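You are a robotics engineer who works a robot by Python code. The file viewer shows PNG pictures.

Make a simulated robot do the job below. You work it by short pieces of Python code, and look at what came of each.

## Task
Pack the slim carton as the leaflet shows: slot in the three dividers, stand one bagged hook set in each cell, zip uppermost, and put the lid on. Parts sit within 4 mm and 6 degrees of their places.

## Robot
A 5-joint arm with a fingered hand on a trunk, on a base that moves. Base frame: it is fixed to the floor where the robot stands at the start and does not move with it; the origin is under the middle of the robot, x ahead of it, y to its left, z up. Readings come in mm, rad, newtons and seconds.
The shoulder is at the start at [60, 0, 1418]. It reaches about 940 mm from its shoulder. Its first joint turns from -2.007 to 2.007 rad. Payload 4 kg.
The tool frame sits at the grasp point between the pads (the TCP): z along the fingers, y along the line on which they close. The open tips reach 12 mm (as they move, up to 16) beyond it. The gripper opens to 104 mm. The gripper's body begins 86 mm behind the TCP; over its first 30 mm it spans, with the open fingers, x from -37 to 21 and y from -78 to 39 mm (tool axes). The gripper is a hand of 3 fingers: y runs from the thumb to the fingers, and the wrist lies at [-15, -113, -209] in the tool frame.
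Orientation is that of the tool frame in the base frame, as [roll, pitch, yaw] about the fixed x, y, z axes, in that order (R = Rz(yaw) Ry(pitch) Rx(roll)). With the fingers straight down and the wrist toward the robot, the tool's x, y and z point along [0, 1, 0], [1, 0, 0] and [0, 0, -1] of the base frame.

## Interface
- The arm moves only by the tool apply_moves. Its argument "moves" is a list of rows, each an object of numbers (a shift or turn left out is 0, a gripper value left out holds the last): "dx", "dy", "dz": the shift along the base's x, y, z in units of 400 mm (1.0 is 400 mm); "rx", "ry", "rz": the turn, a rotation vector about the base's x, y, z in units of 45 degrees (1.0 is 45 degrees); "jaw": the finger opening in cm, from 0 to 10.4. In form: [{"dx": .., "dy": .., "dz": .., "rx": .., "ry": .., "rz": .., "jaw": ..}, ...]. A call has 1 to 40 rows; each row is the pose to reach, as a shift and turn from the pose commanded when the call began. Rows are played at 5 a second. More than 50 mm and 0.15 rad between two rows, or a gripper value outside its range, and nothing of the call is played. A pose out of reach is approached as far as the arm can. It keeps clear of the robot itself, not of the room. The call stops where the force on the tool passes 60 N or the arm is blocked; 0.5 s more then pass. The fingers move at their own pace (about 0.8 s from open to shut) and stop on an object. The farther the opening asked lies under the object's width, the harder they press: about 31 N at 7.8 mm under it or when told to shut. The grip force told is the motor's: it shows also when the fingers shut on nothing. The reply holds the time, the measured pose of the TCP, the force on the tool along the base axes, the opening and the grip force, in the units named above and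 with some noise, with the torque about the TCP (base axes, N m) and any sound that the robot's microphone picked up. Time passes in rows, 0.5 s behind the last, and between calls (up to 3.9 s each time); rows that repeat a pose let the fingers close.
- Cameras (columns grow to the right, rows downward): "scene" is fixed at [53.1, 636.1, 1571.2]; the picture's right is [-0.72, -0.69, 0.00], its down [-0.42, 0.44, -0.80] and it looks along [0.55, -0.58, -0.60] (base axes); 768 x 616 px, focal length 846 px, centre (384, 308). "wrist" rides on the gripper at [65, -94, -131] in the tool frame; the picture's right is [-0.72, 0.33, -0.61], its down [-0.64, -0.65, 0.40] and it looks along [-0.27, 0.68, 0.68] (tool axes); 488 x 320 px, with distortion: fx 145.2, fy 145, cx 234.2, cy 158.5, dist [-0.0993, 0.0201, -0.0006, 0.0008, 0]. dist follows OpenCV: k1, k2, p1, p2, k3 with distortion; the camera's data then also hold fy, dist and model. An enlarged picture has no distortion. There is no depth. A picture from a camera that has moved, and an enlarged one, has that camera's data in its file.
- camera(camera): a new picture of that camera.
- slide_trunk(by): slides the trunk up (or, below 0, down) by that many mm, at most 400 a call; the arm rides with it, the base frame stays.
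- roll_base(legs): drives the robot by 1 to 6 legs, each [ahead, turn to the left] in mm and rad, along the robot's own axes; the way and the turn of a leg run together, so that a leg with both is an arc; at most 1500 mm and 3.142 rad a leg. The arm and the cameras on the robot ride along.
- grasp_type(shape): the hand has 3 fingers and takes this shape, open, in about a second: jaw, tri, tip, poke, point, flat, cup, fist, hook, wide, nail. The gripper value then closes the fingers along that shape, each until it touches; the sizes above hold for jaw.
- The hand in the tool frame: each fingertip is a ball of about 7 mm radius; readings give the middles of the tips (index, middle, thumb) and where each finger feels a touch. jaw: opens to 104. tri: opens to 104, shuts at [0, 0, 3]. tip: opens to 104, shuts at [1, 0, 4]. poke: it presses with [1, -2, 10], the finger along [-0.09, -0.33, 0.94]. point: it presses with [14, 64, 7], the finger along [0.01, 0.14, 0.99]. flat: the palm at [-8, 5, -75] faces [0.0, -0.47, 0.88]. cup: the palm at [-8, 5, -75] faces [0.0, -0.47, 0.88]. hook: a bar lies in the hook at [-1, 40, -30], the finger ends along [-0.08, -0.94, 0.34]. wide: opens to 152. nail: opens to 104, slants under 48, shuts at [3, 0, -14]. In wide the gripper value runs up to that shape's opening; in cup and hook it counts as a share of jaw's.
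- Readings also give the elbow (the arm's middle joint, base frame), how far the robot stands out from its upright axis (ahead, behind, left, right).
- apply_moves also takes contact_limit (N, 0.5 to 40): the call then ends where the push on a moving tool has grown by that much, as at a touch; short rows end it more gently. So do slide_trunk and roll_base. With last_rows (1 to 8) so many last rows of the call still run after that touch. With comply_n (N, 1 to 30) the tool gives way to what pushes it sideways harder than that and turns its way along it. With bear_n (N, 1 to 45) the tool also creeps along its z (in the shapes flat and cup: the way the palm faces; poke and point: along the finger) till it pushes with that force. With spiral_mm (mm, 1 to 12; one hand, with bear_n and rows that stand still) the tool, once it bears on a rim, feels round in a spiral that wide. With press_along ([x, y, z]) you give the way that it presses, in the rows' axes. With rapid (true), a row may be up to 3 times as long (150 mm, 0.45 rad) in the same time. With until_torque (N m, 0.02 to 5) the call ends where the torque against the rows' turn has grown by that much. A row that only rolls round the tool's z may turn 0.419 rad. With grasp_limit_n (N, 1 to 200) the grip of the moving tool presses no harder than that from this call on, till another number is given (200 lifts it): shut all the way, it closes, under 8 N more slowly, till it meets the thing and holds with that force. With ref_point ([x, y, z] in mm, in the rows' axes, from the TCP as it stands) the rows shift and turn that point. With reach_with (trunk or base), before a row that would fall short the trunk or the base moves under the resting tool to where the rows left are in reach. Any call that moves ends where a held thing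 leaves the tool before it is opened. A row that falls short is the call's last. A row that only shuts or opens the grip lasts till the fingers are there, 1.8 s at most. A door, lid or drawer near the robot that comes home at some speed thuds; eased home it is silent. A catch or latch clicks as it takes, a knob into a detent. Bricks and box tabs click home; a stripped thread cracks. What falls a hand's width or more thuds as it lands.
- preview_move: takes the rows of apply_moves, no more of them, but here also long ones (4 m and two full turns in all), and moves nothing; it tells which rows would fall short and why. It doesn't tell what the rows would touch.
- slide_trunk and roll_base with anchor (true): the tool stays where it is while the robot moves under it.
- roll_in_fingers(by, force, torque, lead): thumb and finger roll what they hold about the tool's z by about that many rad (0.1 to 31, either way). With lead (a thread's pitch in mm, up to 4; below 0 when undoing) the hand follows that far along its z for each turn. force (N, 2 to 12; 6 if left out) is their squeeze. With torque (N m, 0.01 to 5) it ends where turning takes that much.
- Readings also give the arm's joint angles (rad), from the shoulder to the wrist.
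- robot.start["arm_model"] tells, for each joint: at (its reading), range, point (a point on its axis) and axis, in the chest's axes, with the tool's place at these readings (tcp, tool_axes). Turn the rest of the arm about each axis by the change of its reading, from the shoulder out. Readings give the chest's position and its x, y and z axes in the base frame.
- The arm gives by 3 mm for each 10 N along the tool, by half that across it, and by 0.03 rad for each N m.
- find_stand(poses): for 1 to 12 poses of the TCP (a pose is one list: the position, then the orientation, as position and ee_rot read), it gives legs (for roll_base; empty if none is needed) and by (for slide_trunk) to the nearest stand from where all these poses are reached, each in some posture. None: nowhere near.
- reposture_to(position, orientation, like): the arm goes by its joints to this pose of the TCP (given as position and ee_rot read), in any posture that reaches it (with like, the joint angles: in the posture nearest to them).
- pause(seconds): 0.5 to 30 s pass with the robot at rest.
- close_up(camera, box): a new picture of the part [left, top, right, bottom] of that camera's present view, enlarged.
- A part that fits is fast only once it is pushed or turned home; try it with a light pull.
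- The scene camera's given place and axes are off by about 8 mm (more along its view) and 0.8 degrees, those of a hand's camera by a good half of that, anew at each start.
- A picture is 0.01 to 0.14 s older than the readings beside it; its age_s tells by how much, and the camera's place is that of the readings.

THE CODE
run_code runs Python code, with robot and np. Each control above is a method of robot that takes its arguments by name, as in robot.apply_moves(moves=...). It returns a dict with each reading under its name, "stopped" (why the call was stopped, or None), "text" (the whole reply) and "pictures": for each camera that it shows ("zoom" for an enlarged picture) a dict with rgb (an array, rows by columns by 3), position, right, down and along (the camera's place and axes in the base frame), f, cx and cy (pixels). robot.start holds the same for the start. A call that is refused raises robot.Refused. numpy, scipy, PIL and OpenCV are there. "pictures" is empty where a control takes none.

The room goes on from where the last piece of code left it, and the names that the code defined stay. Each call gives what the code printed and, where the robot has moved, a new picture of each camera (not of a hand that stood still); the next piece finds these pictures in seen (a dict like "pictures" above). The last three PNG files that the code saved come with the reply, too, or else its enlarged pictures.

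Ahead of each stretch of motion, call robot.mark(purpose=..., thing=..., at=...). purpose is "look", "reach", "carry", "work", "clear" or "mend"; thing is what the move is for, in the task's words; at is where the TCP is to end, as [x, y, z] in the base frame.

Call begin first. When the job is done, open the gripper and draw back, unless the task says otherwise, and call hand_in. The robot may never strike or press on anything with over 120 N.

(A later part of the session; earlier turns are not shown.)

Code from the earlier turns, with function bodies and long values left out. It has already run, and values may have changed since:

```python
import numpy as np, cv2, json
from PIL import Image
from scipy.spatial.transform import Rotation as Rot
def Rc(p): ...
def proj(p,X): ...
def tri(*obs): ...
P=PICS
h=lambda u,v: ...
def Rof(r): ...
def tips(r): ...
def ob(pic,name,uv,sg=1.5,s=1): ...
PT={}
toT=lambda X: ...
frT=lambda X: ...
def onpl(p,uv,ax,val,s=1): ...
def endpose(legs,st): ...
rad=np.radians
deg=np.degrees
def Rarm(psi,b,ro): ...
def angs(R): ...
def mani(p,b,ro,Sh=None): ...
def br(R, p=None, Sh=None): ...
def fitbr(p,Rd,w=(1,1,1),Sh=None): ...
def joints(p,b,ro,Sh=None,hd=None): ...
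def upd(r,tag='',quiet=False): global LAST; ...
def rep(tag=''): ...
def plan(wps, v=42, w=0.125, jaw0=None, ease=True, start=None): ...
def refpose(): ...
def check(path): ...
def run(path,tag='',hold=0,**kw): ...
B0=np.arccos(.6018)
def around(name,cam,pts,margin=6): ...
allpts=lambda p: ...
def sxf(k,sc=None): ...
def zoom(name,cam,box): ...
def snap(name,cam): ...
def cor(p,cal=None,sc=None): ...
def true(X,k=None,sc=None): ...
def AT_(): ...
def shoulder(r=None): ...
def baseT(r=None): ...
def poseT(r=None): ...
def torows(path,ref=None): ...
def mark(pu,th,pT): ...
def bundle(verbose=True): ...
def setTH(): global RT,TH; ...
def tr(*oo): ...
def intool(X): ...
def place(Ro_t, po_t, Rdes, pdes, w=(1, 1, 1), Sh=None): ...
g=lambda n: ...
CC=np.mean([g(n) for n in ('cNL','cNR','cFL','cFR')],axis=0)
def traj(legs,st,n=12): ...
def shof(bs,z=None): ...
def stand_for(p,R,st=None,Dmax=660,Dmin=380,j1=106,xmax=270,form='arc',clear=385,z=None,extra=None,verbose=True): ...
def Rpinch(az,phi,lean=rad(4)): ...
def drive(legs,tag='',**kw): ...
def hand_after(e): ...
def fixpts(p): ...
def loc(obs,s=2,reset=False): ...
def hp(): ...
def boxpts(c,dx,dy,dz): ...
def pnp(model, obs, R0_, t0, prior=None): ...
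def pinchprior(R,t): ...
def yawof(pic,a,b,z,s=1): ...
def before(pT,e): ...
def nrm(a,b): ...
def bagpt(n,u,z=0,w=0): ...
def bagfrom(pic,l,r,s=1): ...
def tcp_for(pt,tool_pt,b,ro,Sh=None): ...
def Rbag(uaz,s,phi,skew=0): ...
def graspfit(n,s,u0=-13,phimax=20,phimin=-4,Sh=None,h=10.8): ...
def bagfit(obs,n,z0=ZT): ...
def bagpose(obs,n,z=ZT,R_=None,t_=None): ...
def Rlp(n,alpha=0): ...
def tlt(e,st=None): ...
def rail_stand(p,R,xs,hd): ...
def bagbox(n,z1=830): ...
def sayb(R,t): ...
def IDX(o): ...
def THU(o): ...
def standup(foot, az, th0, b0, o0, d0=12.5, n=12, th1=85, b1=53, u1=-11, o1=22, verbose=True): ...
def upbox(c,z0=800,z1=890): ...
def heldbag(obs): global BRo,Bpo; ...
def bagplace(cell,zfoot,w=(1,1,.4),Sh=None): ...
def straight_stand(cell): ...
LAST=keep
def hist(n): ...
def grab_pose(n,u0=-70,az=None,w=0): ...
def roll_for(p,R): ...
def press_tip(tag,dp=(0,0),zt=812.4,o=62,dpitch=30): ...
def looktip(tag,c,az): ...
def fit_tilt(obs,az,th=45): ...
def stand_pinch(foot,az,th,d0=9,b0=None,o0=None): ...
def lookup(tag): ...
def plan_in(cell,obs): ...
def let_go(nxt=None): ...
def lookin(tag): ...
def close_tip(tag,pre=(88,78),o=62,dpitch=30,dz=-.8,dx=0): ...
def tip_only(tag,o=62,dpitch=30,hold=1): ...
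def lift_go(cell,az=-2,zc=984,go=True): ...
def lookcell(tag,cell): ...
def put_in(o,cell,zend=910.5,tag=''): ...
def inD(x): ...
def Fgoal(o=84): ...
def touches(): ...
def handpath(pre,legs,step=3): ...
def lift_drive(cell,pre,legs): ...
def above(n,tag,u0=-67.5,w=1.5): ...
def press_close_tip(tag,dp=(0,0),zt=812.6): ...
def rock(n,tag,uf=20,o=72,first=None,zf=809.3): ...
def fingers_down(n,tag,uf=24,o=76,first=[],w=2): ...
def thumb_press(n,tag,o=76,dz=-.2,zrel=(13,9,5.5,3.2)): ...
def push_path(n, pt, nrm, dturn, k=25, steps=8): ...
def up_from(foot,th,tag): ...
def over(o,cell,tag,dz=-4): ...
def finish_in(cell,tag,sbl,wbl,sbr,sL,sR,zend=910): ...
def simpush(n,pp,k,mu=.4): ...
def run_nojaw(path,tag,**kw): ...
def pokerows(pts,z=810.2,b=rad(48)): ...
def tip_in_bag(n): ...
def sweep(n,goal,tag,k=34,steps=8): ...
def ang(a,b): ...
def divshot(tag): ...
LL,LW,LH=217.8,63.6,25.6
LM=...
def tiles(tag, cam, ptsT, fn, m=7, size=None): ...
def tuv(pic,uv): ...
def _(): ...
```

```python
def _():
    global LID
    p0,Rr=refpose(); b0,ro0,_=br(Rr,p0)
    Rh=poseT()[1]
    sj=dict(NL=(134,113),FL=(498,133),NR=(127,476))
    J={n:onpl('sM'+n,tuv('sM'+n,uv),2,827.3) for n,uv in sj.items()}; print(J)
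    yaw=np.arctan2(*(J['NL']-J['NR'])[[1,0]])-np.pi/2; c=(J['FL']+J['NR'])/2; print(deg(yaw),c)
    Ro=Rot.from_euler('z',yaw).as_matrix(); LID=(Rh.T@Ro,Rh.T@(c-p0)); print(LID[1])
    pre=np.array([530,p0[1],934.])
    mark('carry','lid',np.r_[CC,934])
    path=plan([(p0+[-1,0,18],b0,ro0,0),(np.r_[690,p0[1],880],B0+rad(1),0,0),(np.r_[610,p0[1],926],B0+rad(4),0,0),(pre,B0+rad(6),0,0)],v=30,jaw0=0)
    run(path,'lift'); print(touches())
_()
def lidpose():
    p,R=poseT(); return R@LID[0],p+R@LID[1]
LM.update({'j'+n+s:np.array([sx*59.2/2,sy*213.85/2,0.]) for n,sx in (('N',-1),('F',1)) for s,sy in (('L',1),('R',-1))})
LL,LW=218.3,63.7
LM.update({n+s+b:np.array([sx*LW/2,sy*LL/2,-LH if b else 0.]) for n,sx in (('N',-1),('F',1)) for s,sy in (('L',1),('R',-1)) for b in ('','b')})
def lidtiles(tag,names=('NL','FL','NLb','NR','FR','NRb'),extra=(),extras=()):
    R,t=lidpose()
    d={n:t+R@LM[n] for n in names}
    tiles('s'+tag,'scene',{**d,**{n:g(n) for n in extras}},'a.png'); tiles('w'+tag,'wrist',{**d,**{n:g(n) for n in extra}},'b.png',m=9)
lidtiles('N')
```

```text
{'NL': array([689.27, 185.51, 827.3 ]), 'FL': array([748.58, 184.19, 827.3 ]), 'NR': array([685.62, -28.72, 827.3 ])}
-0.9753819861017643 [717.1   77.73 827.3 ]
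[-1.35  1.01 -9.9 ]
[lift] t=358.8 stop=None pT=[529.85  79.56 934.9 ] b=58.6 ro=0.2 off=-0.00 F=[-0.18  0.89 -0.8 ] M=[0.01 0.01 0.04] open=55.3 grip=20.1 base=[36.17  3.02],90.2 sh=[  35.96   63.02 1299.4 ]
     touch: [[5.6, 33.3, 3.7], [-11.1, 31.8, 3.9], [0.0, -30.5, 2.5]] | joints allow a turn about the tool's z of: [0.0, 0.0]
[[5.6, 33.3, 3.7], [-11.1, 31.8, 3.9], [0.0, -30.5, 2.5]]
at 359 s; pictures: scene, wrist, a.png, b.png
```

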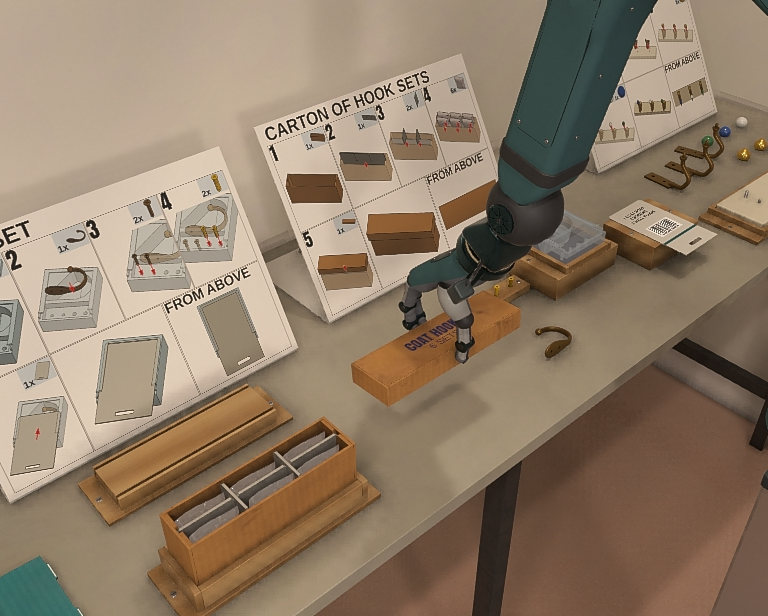

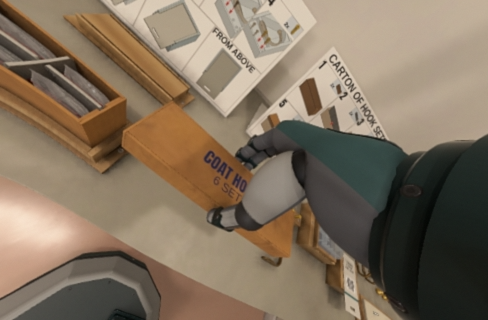

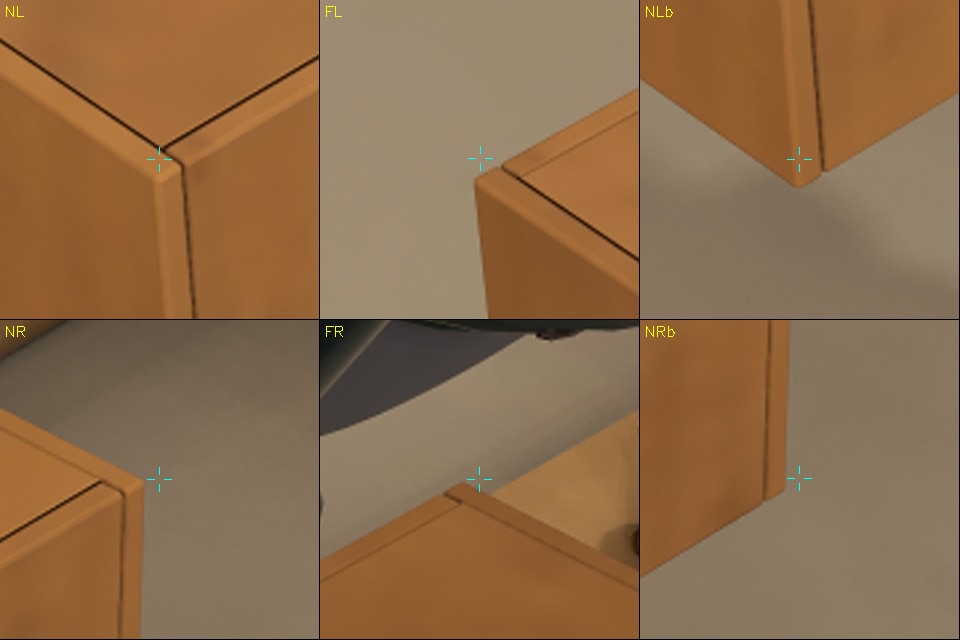

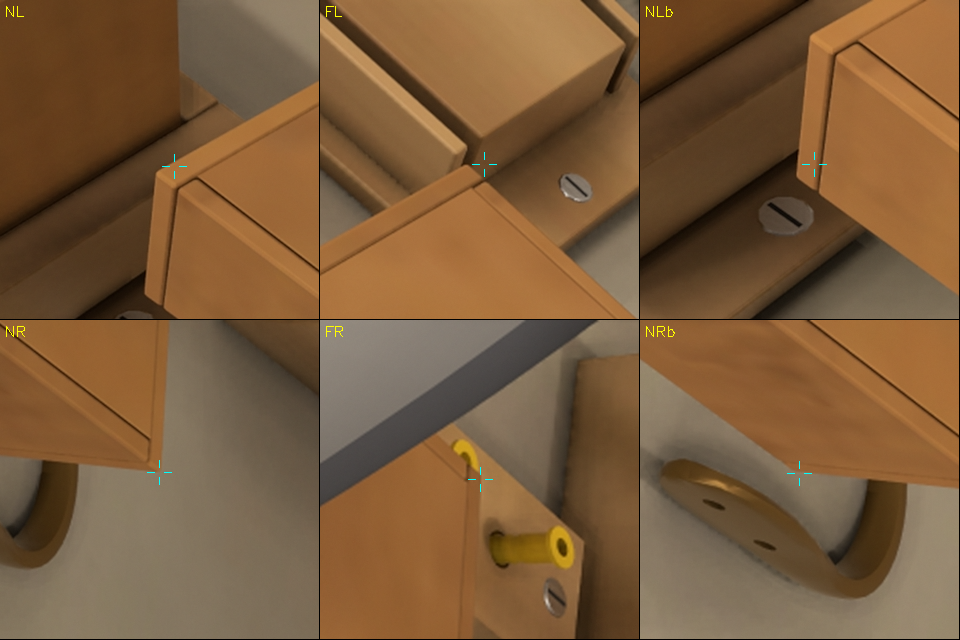

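```python
def obsof(tag,d):
    return {tag+k:(1,{n:tuv(tag+k,uv) for n,uv in v.items()}) for k,v in d.items()}
def eul(R): return deg(Rot.from_matrix(R).as_euler('xyz')).round(2)
def _():
    global LID
    w={'NL':dict(NL=(156,173),jNL=(196,178)),'FL':dict(FL=(467,165),jFL=(473,190)),'NLb':dict(NLb=(797,176)),'NR':dict(NR=(161,470),jNR=(151,439)),'FR':dict(FR=(479,478),jFR=(467,478))}
    s={'NL':dict(NL=(157,178),jNL=(163,150)),'FL':dict(FL=(473,180),jFL=(519,177)),'NLb':dict(NLb=(798,188)),'NR':dict(NR=(143,480),jNR=(103,481)),'FR':dict(FR=(461,482),jFR=(463,502)),'NRb':dict(NRb=(785,490))}
    R,t=lidpose(); print('model',t,eul(R))
    R1,t1=pnp(LM,obsof('wN',w),R,t); print('wrist',t1,eul(R1))
    R2,t2=pnp(LM,obsof('sN',s),R,t,prior=lambda R_,t_:[(t_[2]-t1[2])/.3,*((R_[:,2]-R1[:,2])[:2]/.003)]); print('scene',t2,eul(R2))
    p,Rh=poseT(); LID=(Rh.T@R1,Rh.T@(t1-p)); print(LID[1])
    Rt=LID[0].T; pt=np.r_[CC,910]-Rt@LID[1]; print(pt,eul(Rt@Rarm(0,B0,0).T))
    legs=roll_for(pt,Rt); print(legs)
    e=traj(legs,baseT())[-1]; print(e,place(LID[0],LID[1],np.eye(3),np.r_[CC,910],Sh=shof(e,None)))
    print('lowest corner',min((t1+R1@LM[n])[2] for n in ('NLb','NRb','FLb','FRb')))
_()
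```

```text
model [531.83  78.18 944.65] [ 0.   5.5 -1.2]
pnp cost 3.3 t [531.    78.62 944.9 ] +- [0.12 0.22 0.21] rot [-0.1   0.    0.54] +- [0.19 0.2  0.1 ] [('FR', [0.1, -0.6])]
wrist [531.    78.62 944.9 ] [-0.09  5.5  -0.67]
pnp cost 5.3 t [531.14  79.89 944.89] +- [0.28 0.29 0.29] rot [-0.08 -0.08  0.46] +- [0.08 0.14 0.07] [('NLb', [0.1, -0.6]), ('NRb', [0.1, -0.7])]
scene [531.14  79.89 944.89] [-0.08  5.42 -0.74]
[ -0.92   0.16 -10.07]
[526.55 344.69 899.94] [0.15 0.14 0.64]
[[np.float64(259.28247346044844), 0]]
[ 35.26 262.3    1.57] (array([526.55, 344.69, 899.94]), np.float64(0.9275685314315241), np.float64(0.004322263970036482), array([0., 0., 0.]))
lowest corner 916.1833103019663
at 359 s; pictures: none, as the robot has not moved
```

```python
def _():
    mark('carry','lid',np.r_[526.6,344.7,934])
    drive([[259.5,0]],'roll'); print(touches())
    lidtiles('O',names=('NL','FL','NLb','NR','FR'),extra=('cNL','cNR','scrCL','rNL'),extras=('cNL','cNR','cFL','scrCL'))
_()
```

```text
[roll] t=360.8 stop=None pT=[529.84 339.7  935.1 ] b=58.8 ro=0.4 off=-0.16 F=[ 0.45  0.64 -0.1 ] M=[-0.01 -0.01 -0.01] open=55.4 grip=19.6 base=[ 35.   261.46],90.3 sh=[  34.64  321.46 1299.76]
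     touch: [[6.1, 33.4, 4.6], [-11.0, 32.3, 3.8], [0.2, -32.3, 3.0]]
[[6.1, 33.4, 4.6], [-11.0, 32.3, 3.8], [0.2, -32.3, 3.0]]
at 361 s; pictures: scene, wrist, a.png, b.png
```

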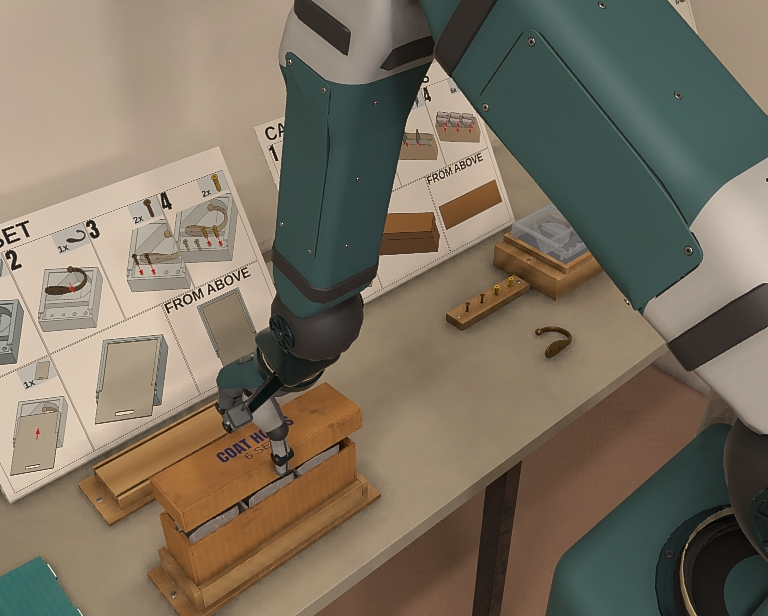

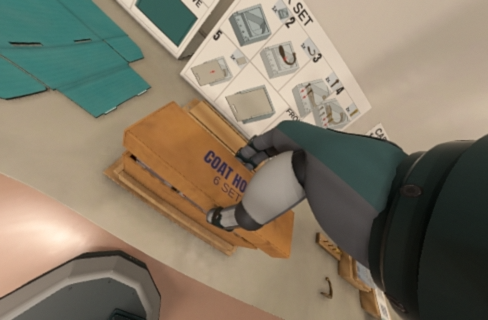

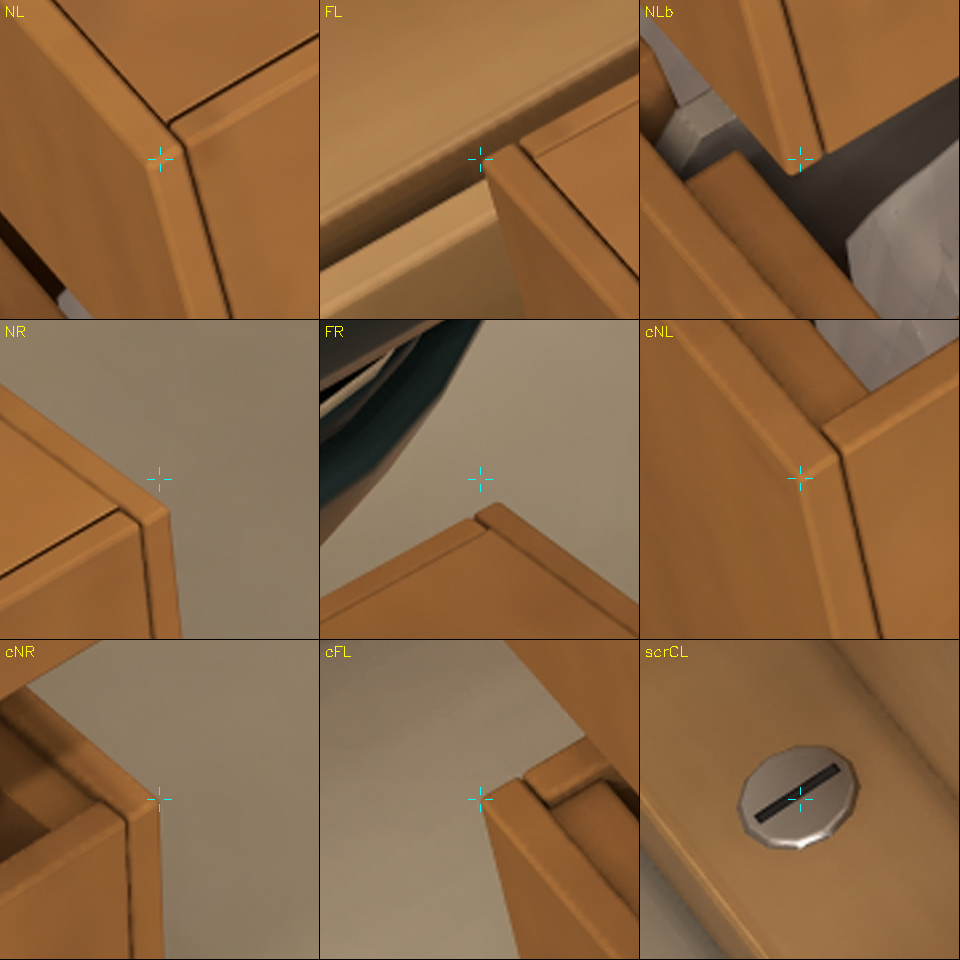

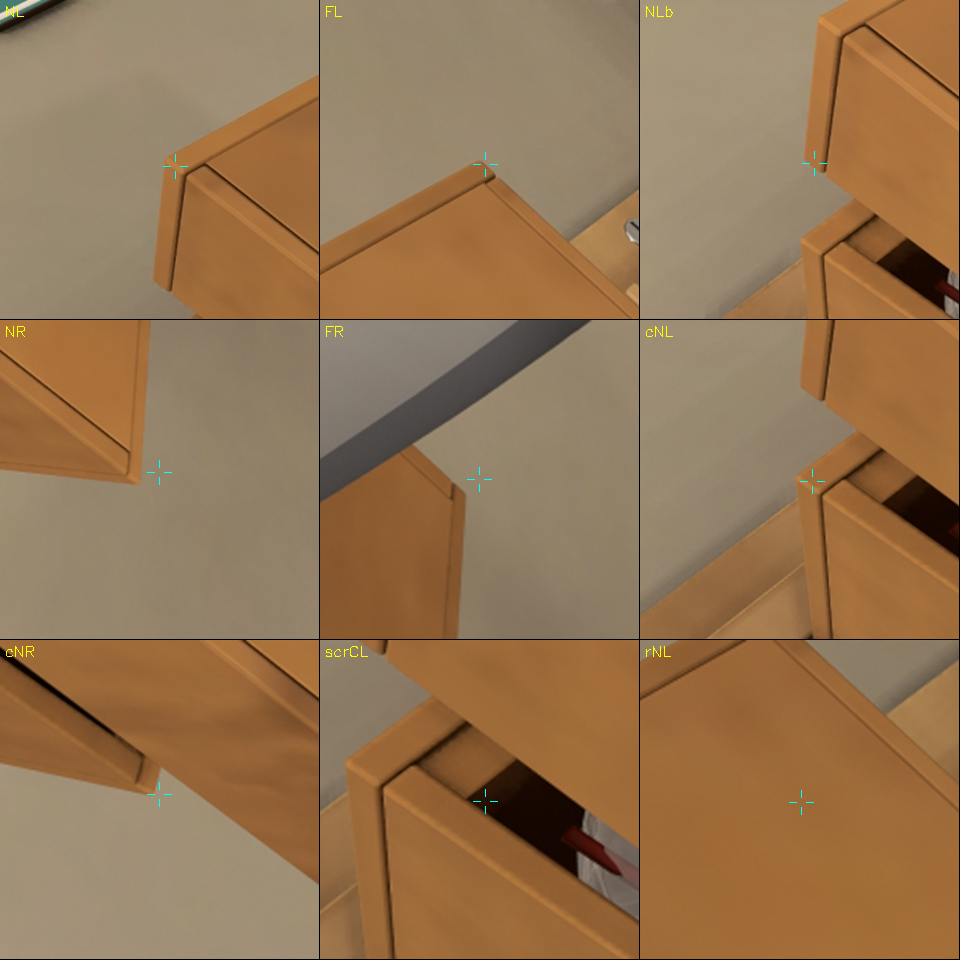

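```python
def lidfit(tag,w,s,upd_=True):
    global LID
    R,t=lidpose(); print('model',t,eul(R))
    R1,t1=pnp(LM,obsof('w'+tag,w),R,t); print('wrist',t1,eul(R1))
    R2,t2=pnp(LM,obsof('s'+tag,s),R,t,prior=lambda R_,t_:[(t_[2]-t1[2])/.3,*((R_[:,2]-R1[:,2])[:2]/.003)]); print('scene',t2,eul(R2))
    Rm=Rot.from_matrix([R1,R2]).mean().as_matrix(); tm=(t1+t2)/2
    p,Rh=poseT()
    if upd_: LID=(Rh.T@Rm,Rh.T@(tm-p)); print('in hand',LID[1],eul(Rarm(0,B0,0)@LID[0]))
    for n in ('NL','FL','NR','FR'):
        q=tm+Rm@(LM['j'+n]+[0,0,-LH]); d=q-g('c'+n); print(n,'inner lower corner: gap x',round(d[0]*(1 if n[0]=='F' else -1),1),'gap y',round(d[1]*(1 if n[1]=='L' else -1),1),'height',round(d[2],1))
def _():
    loc({'wOcNL':{'cNL':tuv('wOcNL',(797,479))},'wOcNR':{'cNR':tuv('wOcNR',(154,795))}},s=1,reset=True); rep()
    w={'NL':dict(NL=(166,158),jNL=(206,164)),'FL':dict(FL=(481,159),jFL=(486,182)),'NLb':dict(NLb=(804,161)),'NR':dict(NR=(140,485),jNR=(129,451)),'FR':dict(FR=(466,494),jFR=(451,498))}
    s={'NL':dict(NL=(150,167),jNL=(170,122)),'FL':dict(FL=(482,162),jFL=(537,160)),'NLb':dict(NLb=(790,178)),'NR':dict(NR=(169,511),jNR=(121,509)),'FR':dict(FR=(499,501),jFR=(490,529))}
    lidfit('O',w,s)
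    p,b,ro,e=place(LID[0],LID[1],np.eye(3),np.r_[CC,910]); print(p,deg(b),deg(ro),deg(e))
_()
```

```text
loc cost 0.1 tcp moved by [ 0.61 -1.01 -0.  ] dyaw -0.05 +- 0.17 [('cNL', [0.0, 0.0]), ('cNR', [-0.1, -0.0])]
[] t=360.8 stop=None pT=[530.46 338.69 935.1 ] b=58.8 ro=0.4 off=-0.16 F=[ 0.45  0.64 -0.1 ] M=[-0.01 -0.01 -0.01] open=55.4 grip=19.6 base=[ 35.55 260.88],90.3 sh=[  35.24  320.88 1299.76]
     touch: [[6.1, 33.4, 4.6], [-11.0, 32.3, 3.8], [0.2, -32.3, 3.0]]
model [531.64 337.76 945.1 ] [-0.15  5.67 -0.67]
pnp cost 3.7 t [530.71 338.43 944.54] +- [0.13 0.23 0.2 ] rot [ 0.41 -0.34 -0.42] +- [0.19 0.21 0.1 ] [('NLb', [0.0, -0.6])]
wrist [530.71 338.43 944.54] [ 0.26  5.35 -1.05]
pnp cost 5.3 t [530.04 339.05 944.51] +- [0.28 0.17 0.29] rot [ 0.25 -0.3  -0.39] +- [0.11 0.15 0.09] [('NLb', [0.1, -0.6])]
scene [530.04 339.05 944.51] [ 0.1   5.38 -1.03]
in hand [ 0.06 -1.04 -9.37] [ 0.23 -0.46 -1.01]
NL inner lower corner: gap x -2.0 gap y -3.2 height 25.3
FL inner lower corner: gap x 4.4 gap y -4.3 height 19.8
NR inner lower corner: gap x 2.0 gap y 5.5 height 24.7
FR inner lower corner: gap x 0.5 gap y 6.6 height 19.1
[527.72 343.69 900.63] 53.462099589983424 -0.2000892166326455 [5.7  0.09 3.88]
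at 361 s; pictures: none, as the robot has not moved
```

```python
FE=np.array([59.2/2,0,-LH])
def lidto(gap,dy,h,tilt,yaw=0,roll=0):
    # hand pose that puts the middle of the lid's far inner lower edge at that gap beyond the far wall and h over the rim
    Rd=Rot.from_euler('xyz',[rad(roll),rad(tilt),rad(yaw)]).as_matrix()
    p,b,ro,e=place(LID[0],LID[1]+LID[0]@FE,Rd,np.array([g('cFL')[0]/2+g('cFR')[0]/2+gap,CC[1]+dy,896.8+h])); return p,b,ro
def _():
    p,b,ro=lidto(2.0,0,3,5.5); print(p,deg(b),deg(ro))
    mark('carry','lid',p)
    run(plan([(p+[0,0,7],b,ro,0),(p,b,ro,0)],v=7,jaw0=0),'hover',contact_limit=3)
    lidtiles('P',names=('NL','FL','NLb','NR','FR','FLb'),extra=('cNL','cNR'),extras=('cNL','cNR'))
_()
```

```text
[530.05 343.65 918.7 ] 58.961458345585214 -0.16439832256805223
[hover] t=362.0 stop=None pT=[529.06 343.28 919.7 ] b=58.9 ro=-0.2 off=0.19 F=[-0.62  0.25  0.1 ] M=[0.02 0.   0.03] open=55.4 grip=19.8 base=[ 36.73 262.28],90.3 sh=[  36.42  322.28 1298.71]
     touch: [[5.5, 33.4, 3.9], [-11.2, 32.1, 3.8], [0.3, -32.4, 2.6]] | joints allow a turn about the tool's z of: [0.0, 0.0]
at 362 s; pictures: scene, wrist, a.png, b.png
```

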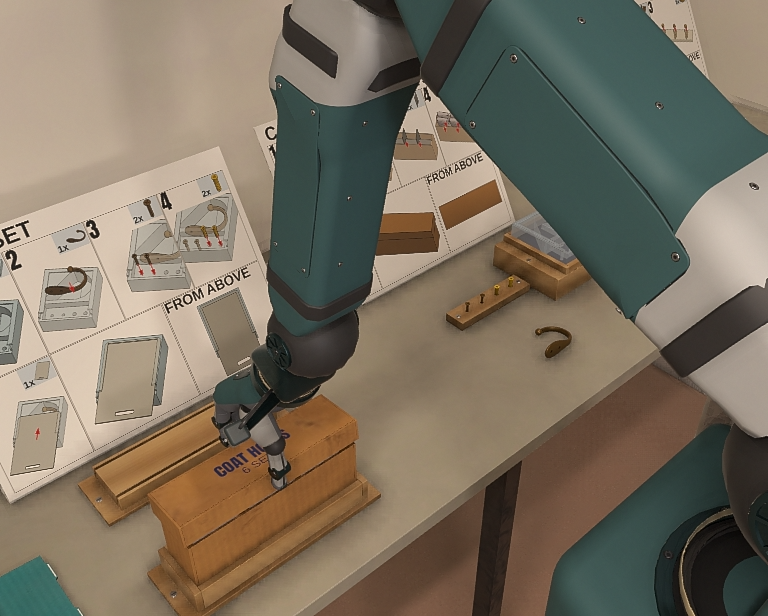

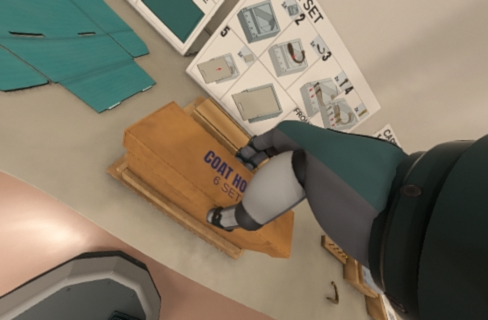

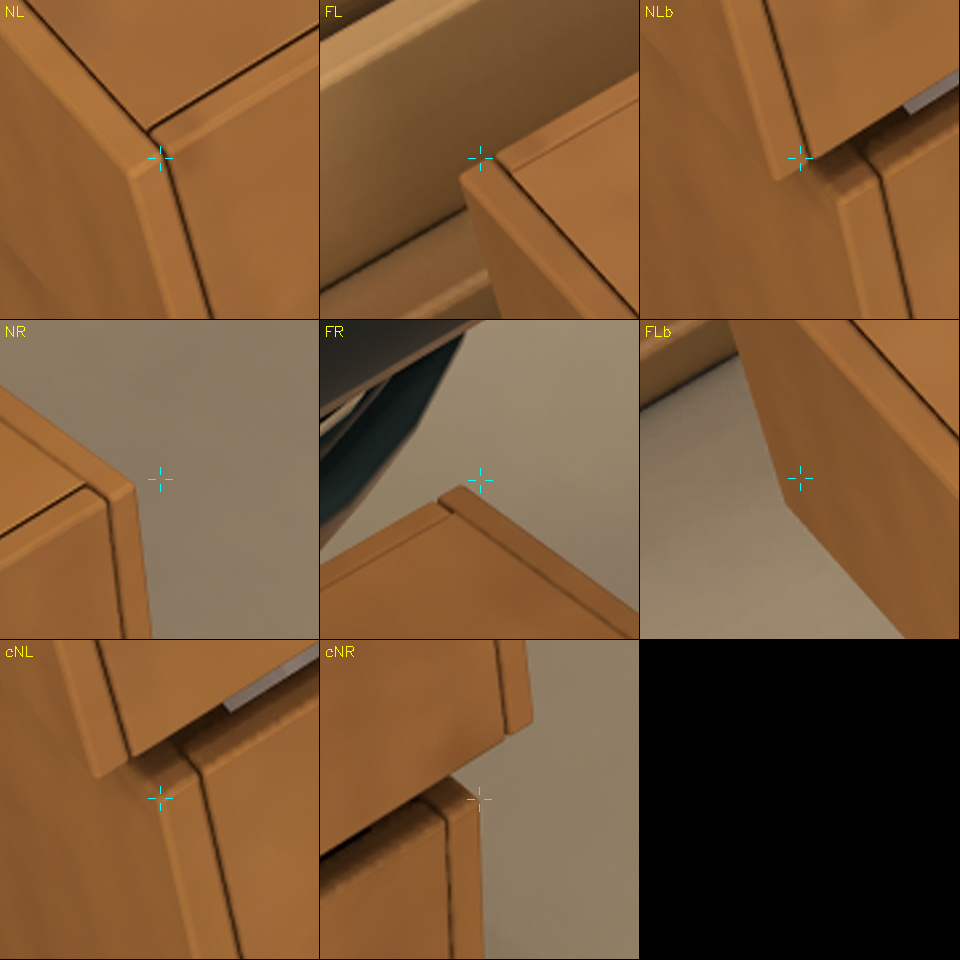

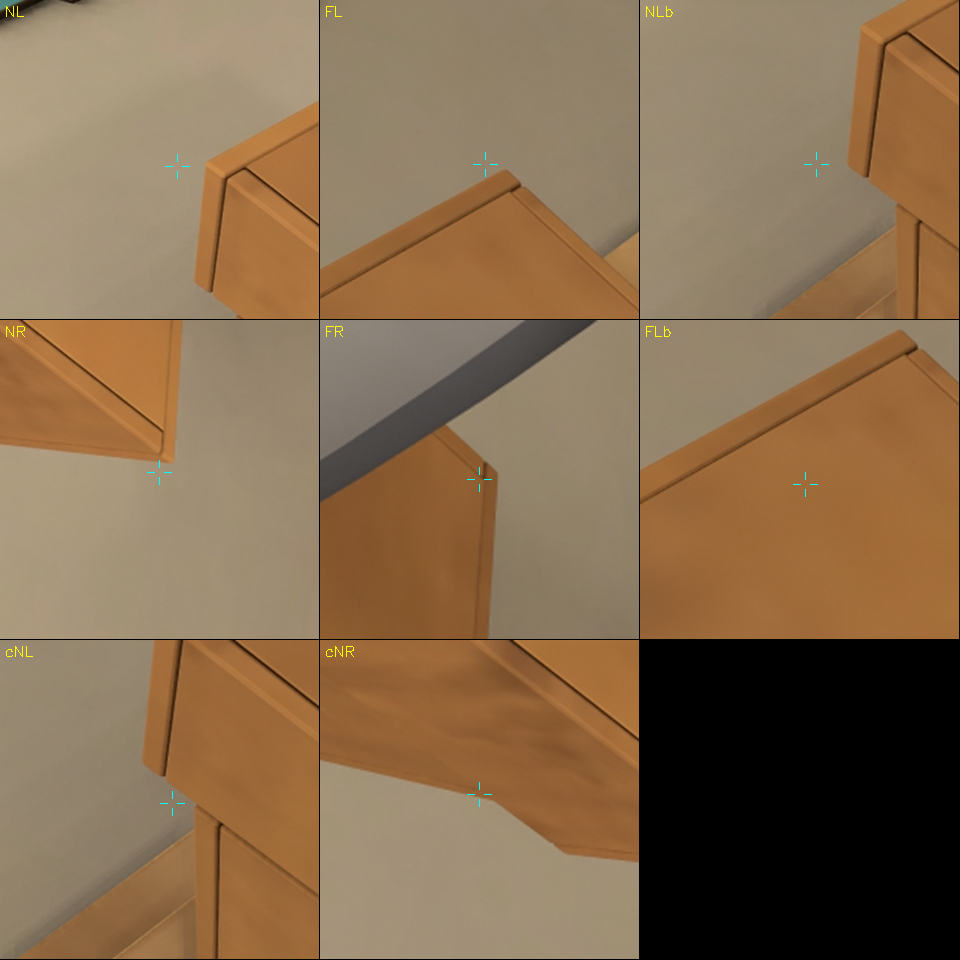

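```python
def _():
    r=robot.camera(camera='wrist'); print([k for k in r.keys()]); print(r['text'][:600])
    print('LAST',LAST['position'])
    p,Rh=np.array(LAST['position']),Rof(LAST)
    for k in ('wPNL','wPFR','wPcNL'): print(k,Rh.T@(np.array(P[k]['position'])-p))
    w={'NL':dict(NL=(207,162),jNL=(246,168)),'FL':dict(FL=(506,168),jFL=(511,191)),'NLb':dict(NLb=(848,164)),'NR':dict(NR=(174,463),jNR=(163,430)),'FR':dict(FR=(498,472),jFR=(483,476))}
    s={'NL':dict(NL=(129,177),jNL=(148,132)),'FL':dict(FL=(459,178),jFL=(513,174)),'NLb':dict(NLb=(777,182)),'NR':dict(NR=(135,485),jNR=(85,485)),'FR':dict(FR=(463,484),jFR=(454,512)),'FLb':dict(FLb=(785,504))}
    print('cNL by wrist',onpl('wPcNL',tuv('wPcNL',(196,804)),2,896.8),g('cNL'))
    lidfit('P',w,s,upd_=False)
_()
```

```text
['stopped', 'text', 'taken', 'pictures']
taken
LAST [557.0, 298.3, 919.7]
wPNL [  64.76  -93.08 -131.01]
wPFR [  64.76  -93.08 -131.01]
wPcNL [  64.76  -93.08 -131.01]
cNL by wrist [499.81 448.11 896.8 ] [498.5 449.5 896.8]
model [529.   343.34 929.12] [ 0.18  5.48 -0.12]
pnp cost 2.4 t [531.04 342.25 929.18] +- [0.12 0.22 0.2 ] rot [-0.5  -0.05 -0.18] +- [0.19 0.2  0.1 ] []
wrist [531.04 342.25 929.18] [-0.33  5.43 -0.36]
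pnp cost 7.8 t [529.25 344.96 928.95] +- [0.29 0.16 0.31] rot [-0.38  0.1  -0.06] +- [0.11 0.15 0.09] [('jFL', [-0.5, 0.3]), ('jNR', [0.5, -0.1]), ('FLb', [-0.3, -0.5])]
scene [529.25 344.96 928.95] [-0.2   5.57 -0.22]
NL inner lower corner: gap x -0.2 gap y 1.1 height 9.1
FL inner lower corner: gap x 2.6 gap y 0.8 height 3.4
NR inner lower corner: gap x 0.8 gap y 1.3 height 10.1
FR inner lower corner: gap x 1.7 gap y 1.6 height 4.4
at 362 s; pictures: none, as the robot has not moved
```

```python
def _():
    p0,Rr=refpose(); b0,ro0,_=br(Rr,p0)
    p=p0+[0.2,-0.9,-7]
    mark('carry','lid',p)
    run(plan([(p0+[0.2,-0.9,-1.5],b0,ro0,0),(p,b0,ro0,0)],v=2.2,jaw0=0,ease=False),'hook',hold=2,contact_limit=2.5)
    lidtiles('Q',names=('NL','FL','NLb','NR','FR','FLb'),extra=('cNL',),extras=('cNL','cNR'))
_()
```

```text
[hook] t=363.4 stop=None pT=[529.87 343.25 912.5 ] b=58.9 ro=-0.3 off=0.18 F=[-0.43  0.36  0.1 ] M=[ 0.   -0.02 -0.04] open=55.4 grip=19.3 base=[ 36.62 262.48],90.3 sh=[  36.3   322.48 1298.7 ]
     mean force: [0.23, -0.14, -0.1] | touch: [[6.0, 34.0, 4.5], [-10.8, 32.2, 4.2], [0.7, -32.5, 2.5]] | joints allow a turn about the tool's z of: [0.0, 0.0]
at 363 s; pictures: scene, wrist, a.png, b.png
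```

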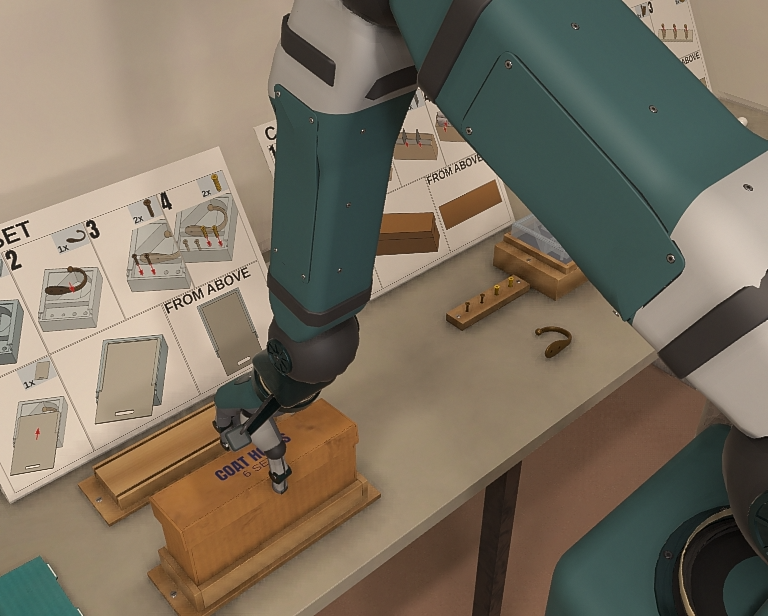

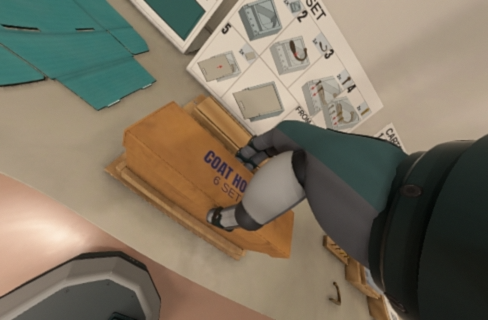

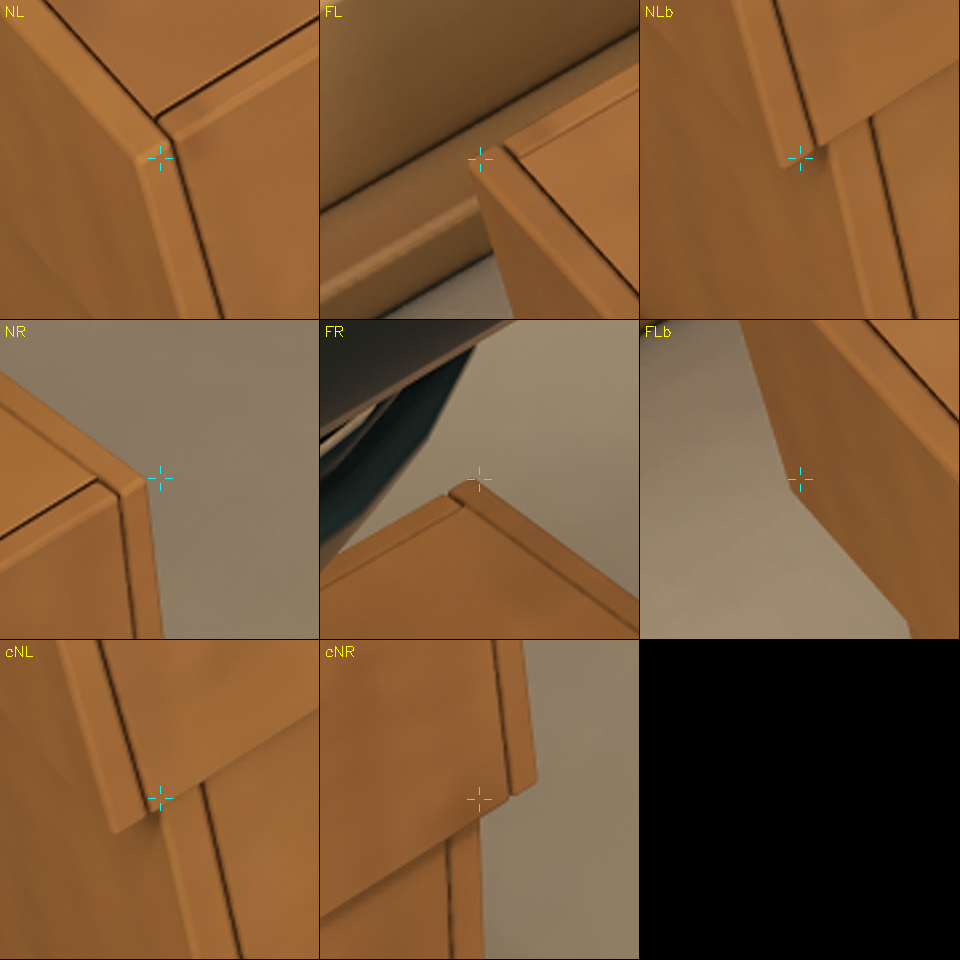

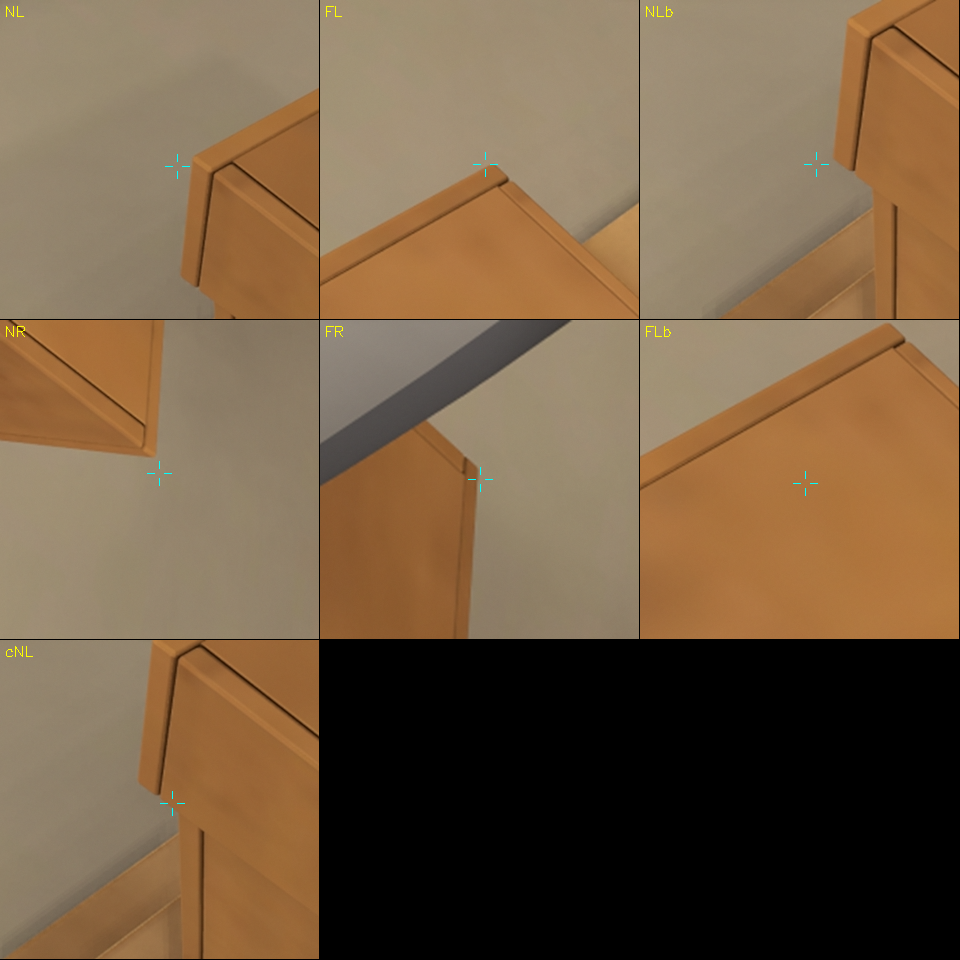

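```python
def _():
    w={'NL':dict(NL=(193,158),jNL=(233,163)),'FL':dict(FL=(493,163),jFL=(498,185)),'NLb':dict(NLb=(834,159)),'NR':dict(NR=(156,457),jNR=(145,425)),'FR':dict(FR=(478,468),jFR=(463,473))}
    s={'NL':dict(NL=(137,163),jNL=(155,119)),'FL':dict(FL=(467,163),jFL=(520,160)),'NLb':dict(NLb=(782,170)),'NR':dict(NR=(147,481),jNR=(98,479)),'FR':dict(FR=(474,477),jFR=(465,505)),'FLb':dict(FLb=(792,492))}
    lidfit('Q',w,s)
    for a in ((1.0,0,-4.5,4),(1.2,0,-7,1.5),(1.35,0,-12,0),(1.35,0,-23.3,0)):
        p,b,ro=lidto(*a); print(a,p,deg(b),deg(ro))
    print(poseT()[0])
_()
```

```text
model [529.8  343.31 921.92] [ 0.12  5.48 -0.07]
pnp cost 2.4 t [531.57 343.36 921.07] +- [0.12 0.23 0.2 ] rot [-0.15 -0.03 -0.13] +- [0.19 0.2  0.1 ] [('NLb', [-0.1, -0.5])]
wrist [531.57 343.36 921.07] [-0.03  5.45 -0.22]
pnp cost 6.3 t [530.83 343.81 921.1 ] +- [0.26 0.15 0.28] rot [-0.35  0.06 -0.25] +- [0.11 0.15 0.09] [('NLb', [0.1, -0.5]), ('FLb', [-0.2, -0.7])]
scene [530.83 343.81 921.1 ] [-0.23  5.54 -0.36]
in hand [ 0.31  0.44 -8.68] [-0.   -0.44 -1.22]
NL inner lower corner: gap x -1.3 gap y 1.1 height 1.4
FL inner lower corner: gap x 3.7 gap y 0.8 height -4.3
NR inner lower corner: gap x -0.3 gap y 1.2 height 1.9
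FR inner lower corner: gap x 2.7 gap y 1.5 height -3.8
(1.0, 0, -4.5, 4) [527.15 343.62 911.28] 57.442875962702274 -0.36680620321021706
(1.2, 0, -7, 1.5) [526.55 343.6  907.51] 54.94317896545717 -0.3841483419573483
(1.35, 0, -12, 0) [526.25 343.59 901.73] 53.443360010655475 -0.39507348397344777
(1.35, 0, -23.3, 0) [526.25 343.59 890.43] 53.443360010655475 -0.39507348397344777
[529.87 343.25 912.5 ]
at 363 s; pictures: none, as the robot has not moved
```

```python
def _():
    W=[(*lidto(*a,yaw=0.1),0) for a in ((0.7,0,-4,5.5),(0.8,0,-5.5,3.5),(1.0,0,-9,1),(1.2,0,-14,0))]
    mark('carry','lid',W[-1][0])
    path=plan(W,v=2.6,w=0.02,jaw0=0,ease=False); print(len(path))
    run(path,'level',hold=2,contact_limit=4)
    R,t=lidpose(); print(t,eul(R))
    lidtiles('R',names=('NL','FL','NLb','NR','NRb','FLb'))
_()
```

```text
8
[level] t=365.6 stop=None pT=[526.08 341.83 899.7 ] b=53.8 ro=-0.7 off=0.07 F=[ 0.31  1.03 -0.5 ] M=[ 0.01 -0.01  0.02] open=55.4 grip=19.7 base=[ 36.62 262.38],90.3 sh=[  36.31  322.38 1298.7 ]
     mean force: [-0.01, -0.07, -0.37] | touch: [[5.6, 32.7, 4.1], [-11.1, 32.1, 3.6], [0.5, -31.5, 3.2]] | joints allow a turn about the tool's z of: [0.0, 0.0]
[526.64 342.2  908.37] [-0.36  0.39 -0.11]
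at 366 s; pictures: scene, wrist, a.png, b.png
```

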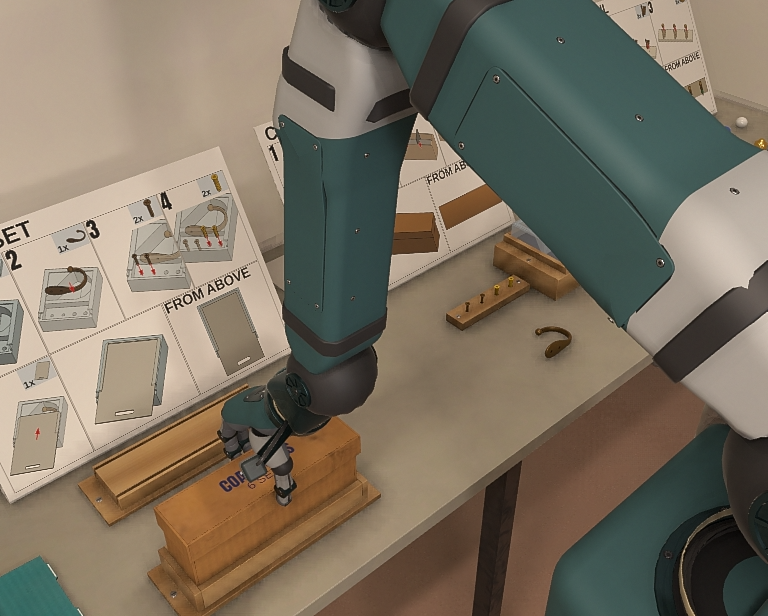

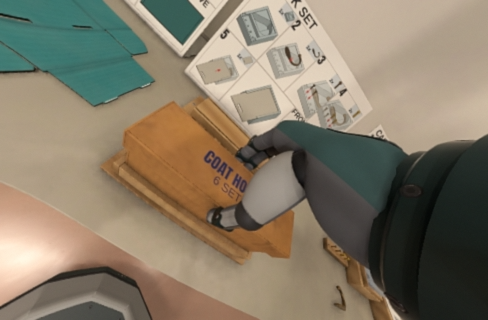

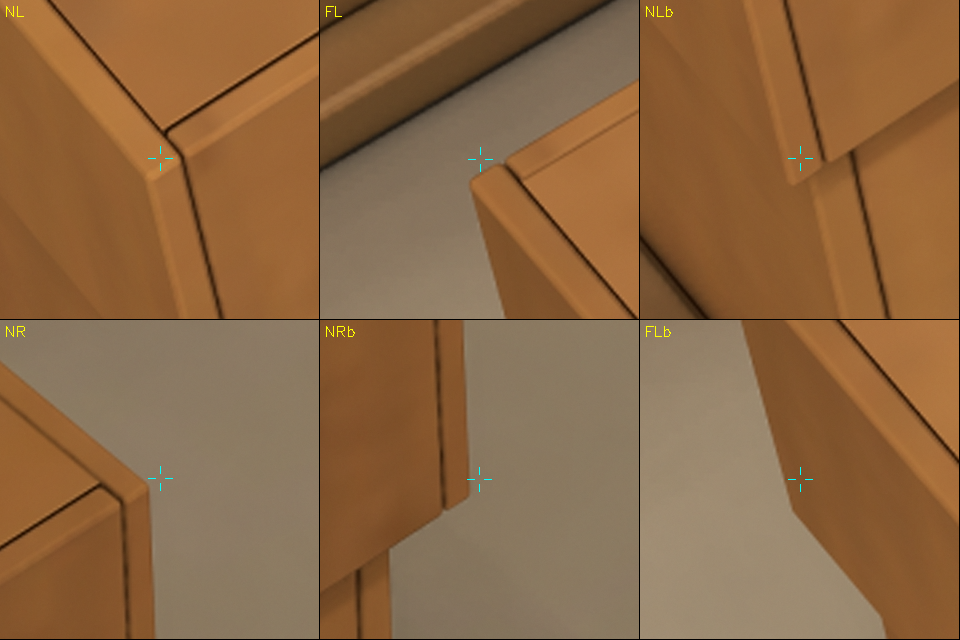

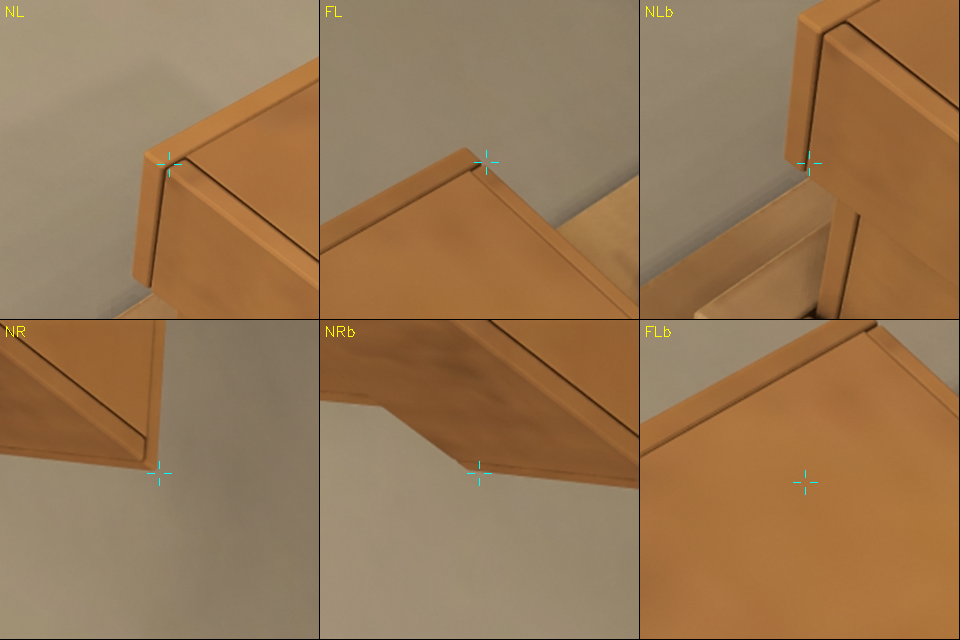

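```python
def _():
    p0,Rr=refpose(); b0,ro0,_=br(Rr,p0)
    p=p0+[0,0.4,-16]
    mark('work','lid',p0+[0,0.4,-10])
    path=plan([(p0+[0,0.4,-6],b0-rad(0.3),ro0+rad(0.3),0),(p,b0-rad(0.3),ro0+rad(0.3),0)],v=2.0,w=0.02,jaw0=0,ease=False)
    run(path,'press',hold=2,contact_limit=12); print(LAST['text'])
    R,t=lidpose(); print(t,eul(R))
    c=np.r_[CC,899.1]
    tiles('sS','scene',{n:c+LM[n] for n in ('NL','FL','NLb','NR','NRb','FLb')},'a.png')
_()
```

```text
[press] t=368.1 stop=stopped in row 10: the force on the tool changed by as much as was asked; the commanded pose now lies on the row's line, as far along as the tool got pT=[525.73 343.51 889.7 ] b=53.1 ro=-0.5 off=-0.03 F=[-1.18  0.9   5.4 ] M=[-0.01  0.01 -0.04] open=55.0 grip=19.7 base=[ 35.82 262.41],90.3 sh=[  35.51  322.41 1299.1 ]
     touch: [[5.7, 31.7, 4.2], [-11.1, 32.1, 3.8], [-1.2, -32.0, 2.8]] | joints allow a turn about the tool's z of: [0.0, 0.0] | stopped in row 10: the force on the tool changed by as much as was asked; the commanded pose now lies on the row's line, as far along as the tool got
time: 368.1
position: [553.7, 298.8, 889.7]
ee_rot: [-3.14, 0.006, 1.507]
force: [-1.1, 1.0, 5.4]
wrist_torque: [-0.01, 0.01, -0.04]
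opening: 55.0
finger_force: 19.7
shape: jaw
fingertips: [[6.0, 35.6, 4.3], [-11.3, 37.6, 4.5], [-1.1, -35.9, 3.0]]
touch: [[5.7, 31.7, 4.2], [-11.1, 32.1, 3.8], [-1.2, -32.0, 2.8]]
joint angles: [1.564, 1.005, 0.0, 2.042, 0.0, -0.55, -0.009]
elbow: [371.3, 297.6, 1449.0]
joints allow a turn about the tool's z of: [0.0, 0.0]
trunk travel left (down, up): [-812.0, 178.0]
robot x, y, heading: [60.1, 261.1, 1.492]
stands out: [286.0, 286.0, 326.0, 558.0]
chest position: [58.7, 259.2, 1299.1]
chest axes: [[0.0789, 0.9969, 0.0], [-0.9969, 0.0789, -0.0003], [-0.0003, 0.0, 1.0]]
stopped in row 10: the force on the tool changed by as much as was asked; the commanded pose now lies on the row's line, as far along as the tool got
[526.18 343.88 898.37] [-0.35 -0.36 -0.05]
at 368 s; pictures: scene, wrist, a.png
```

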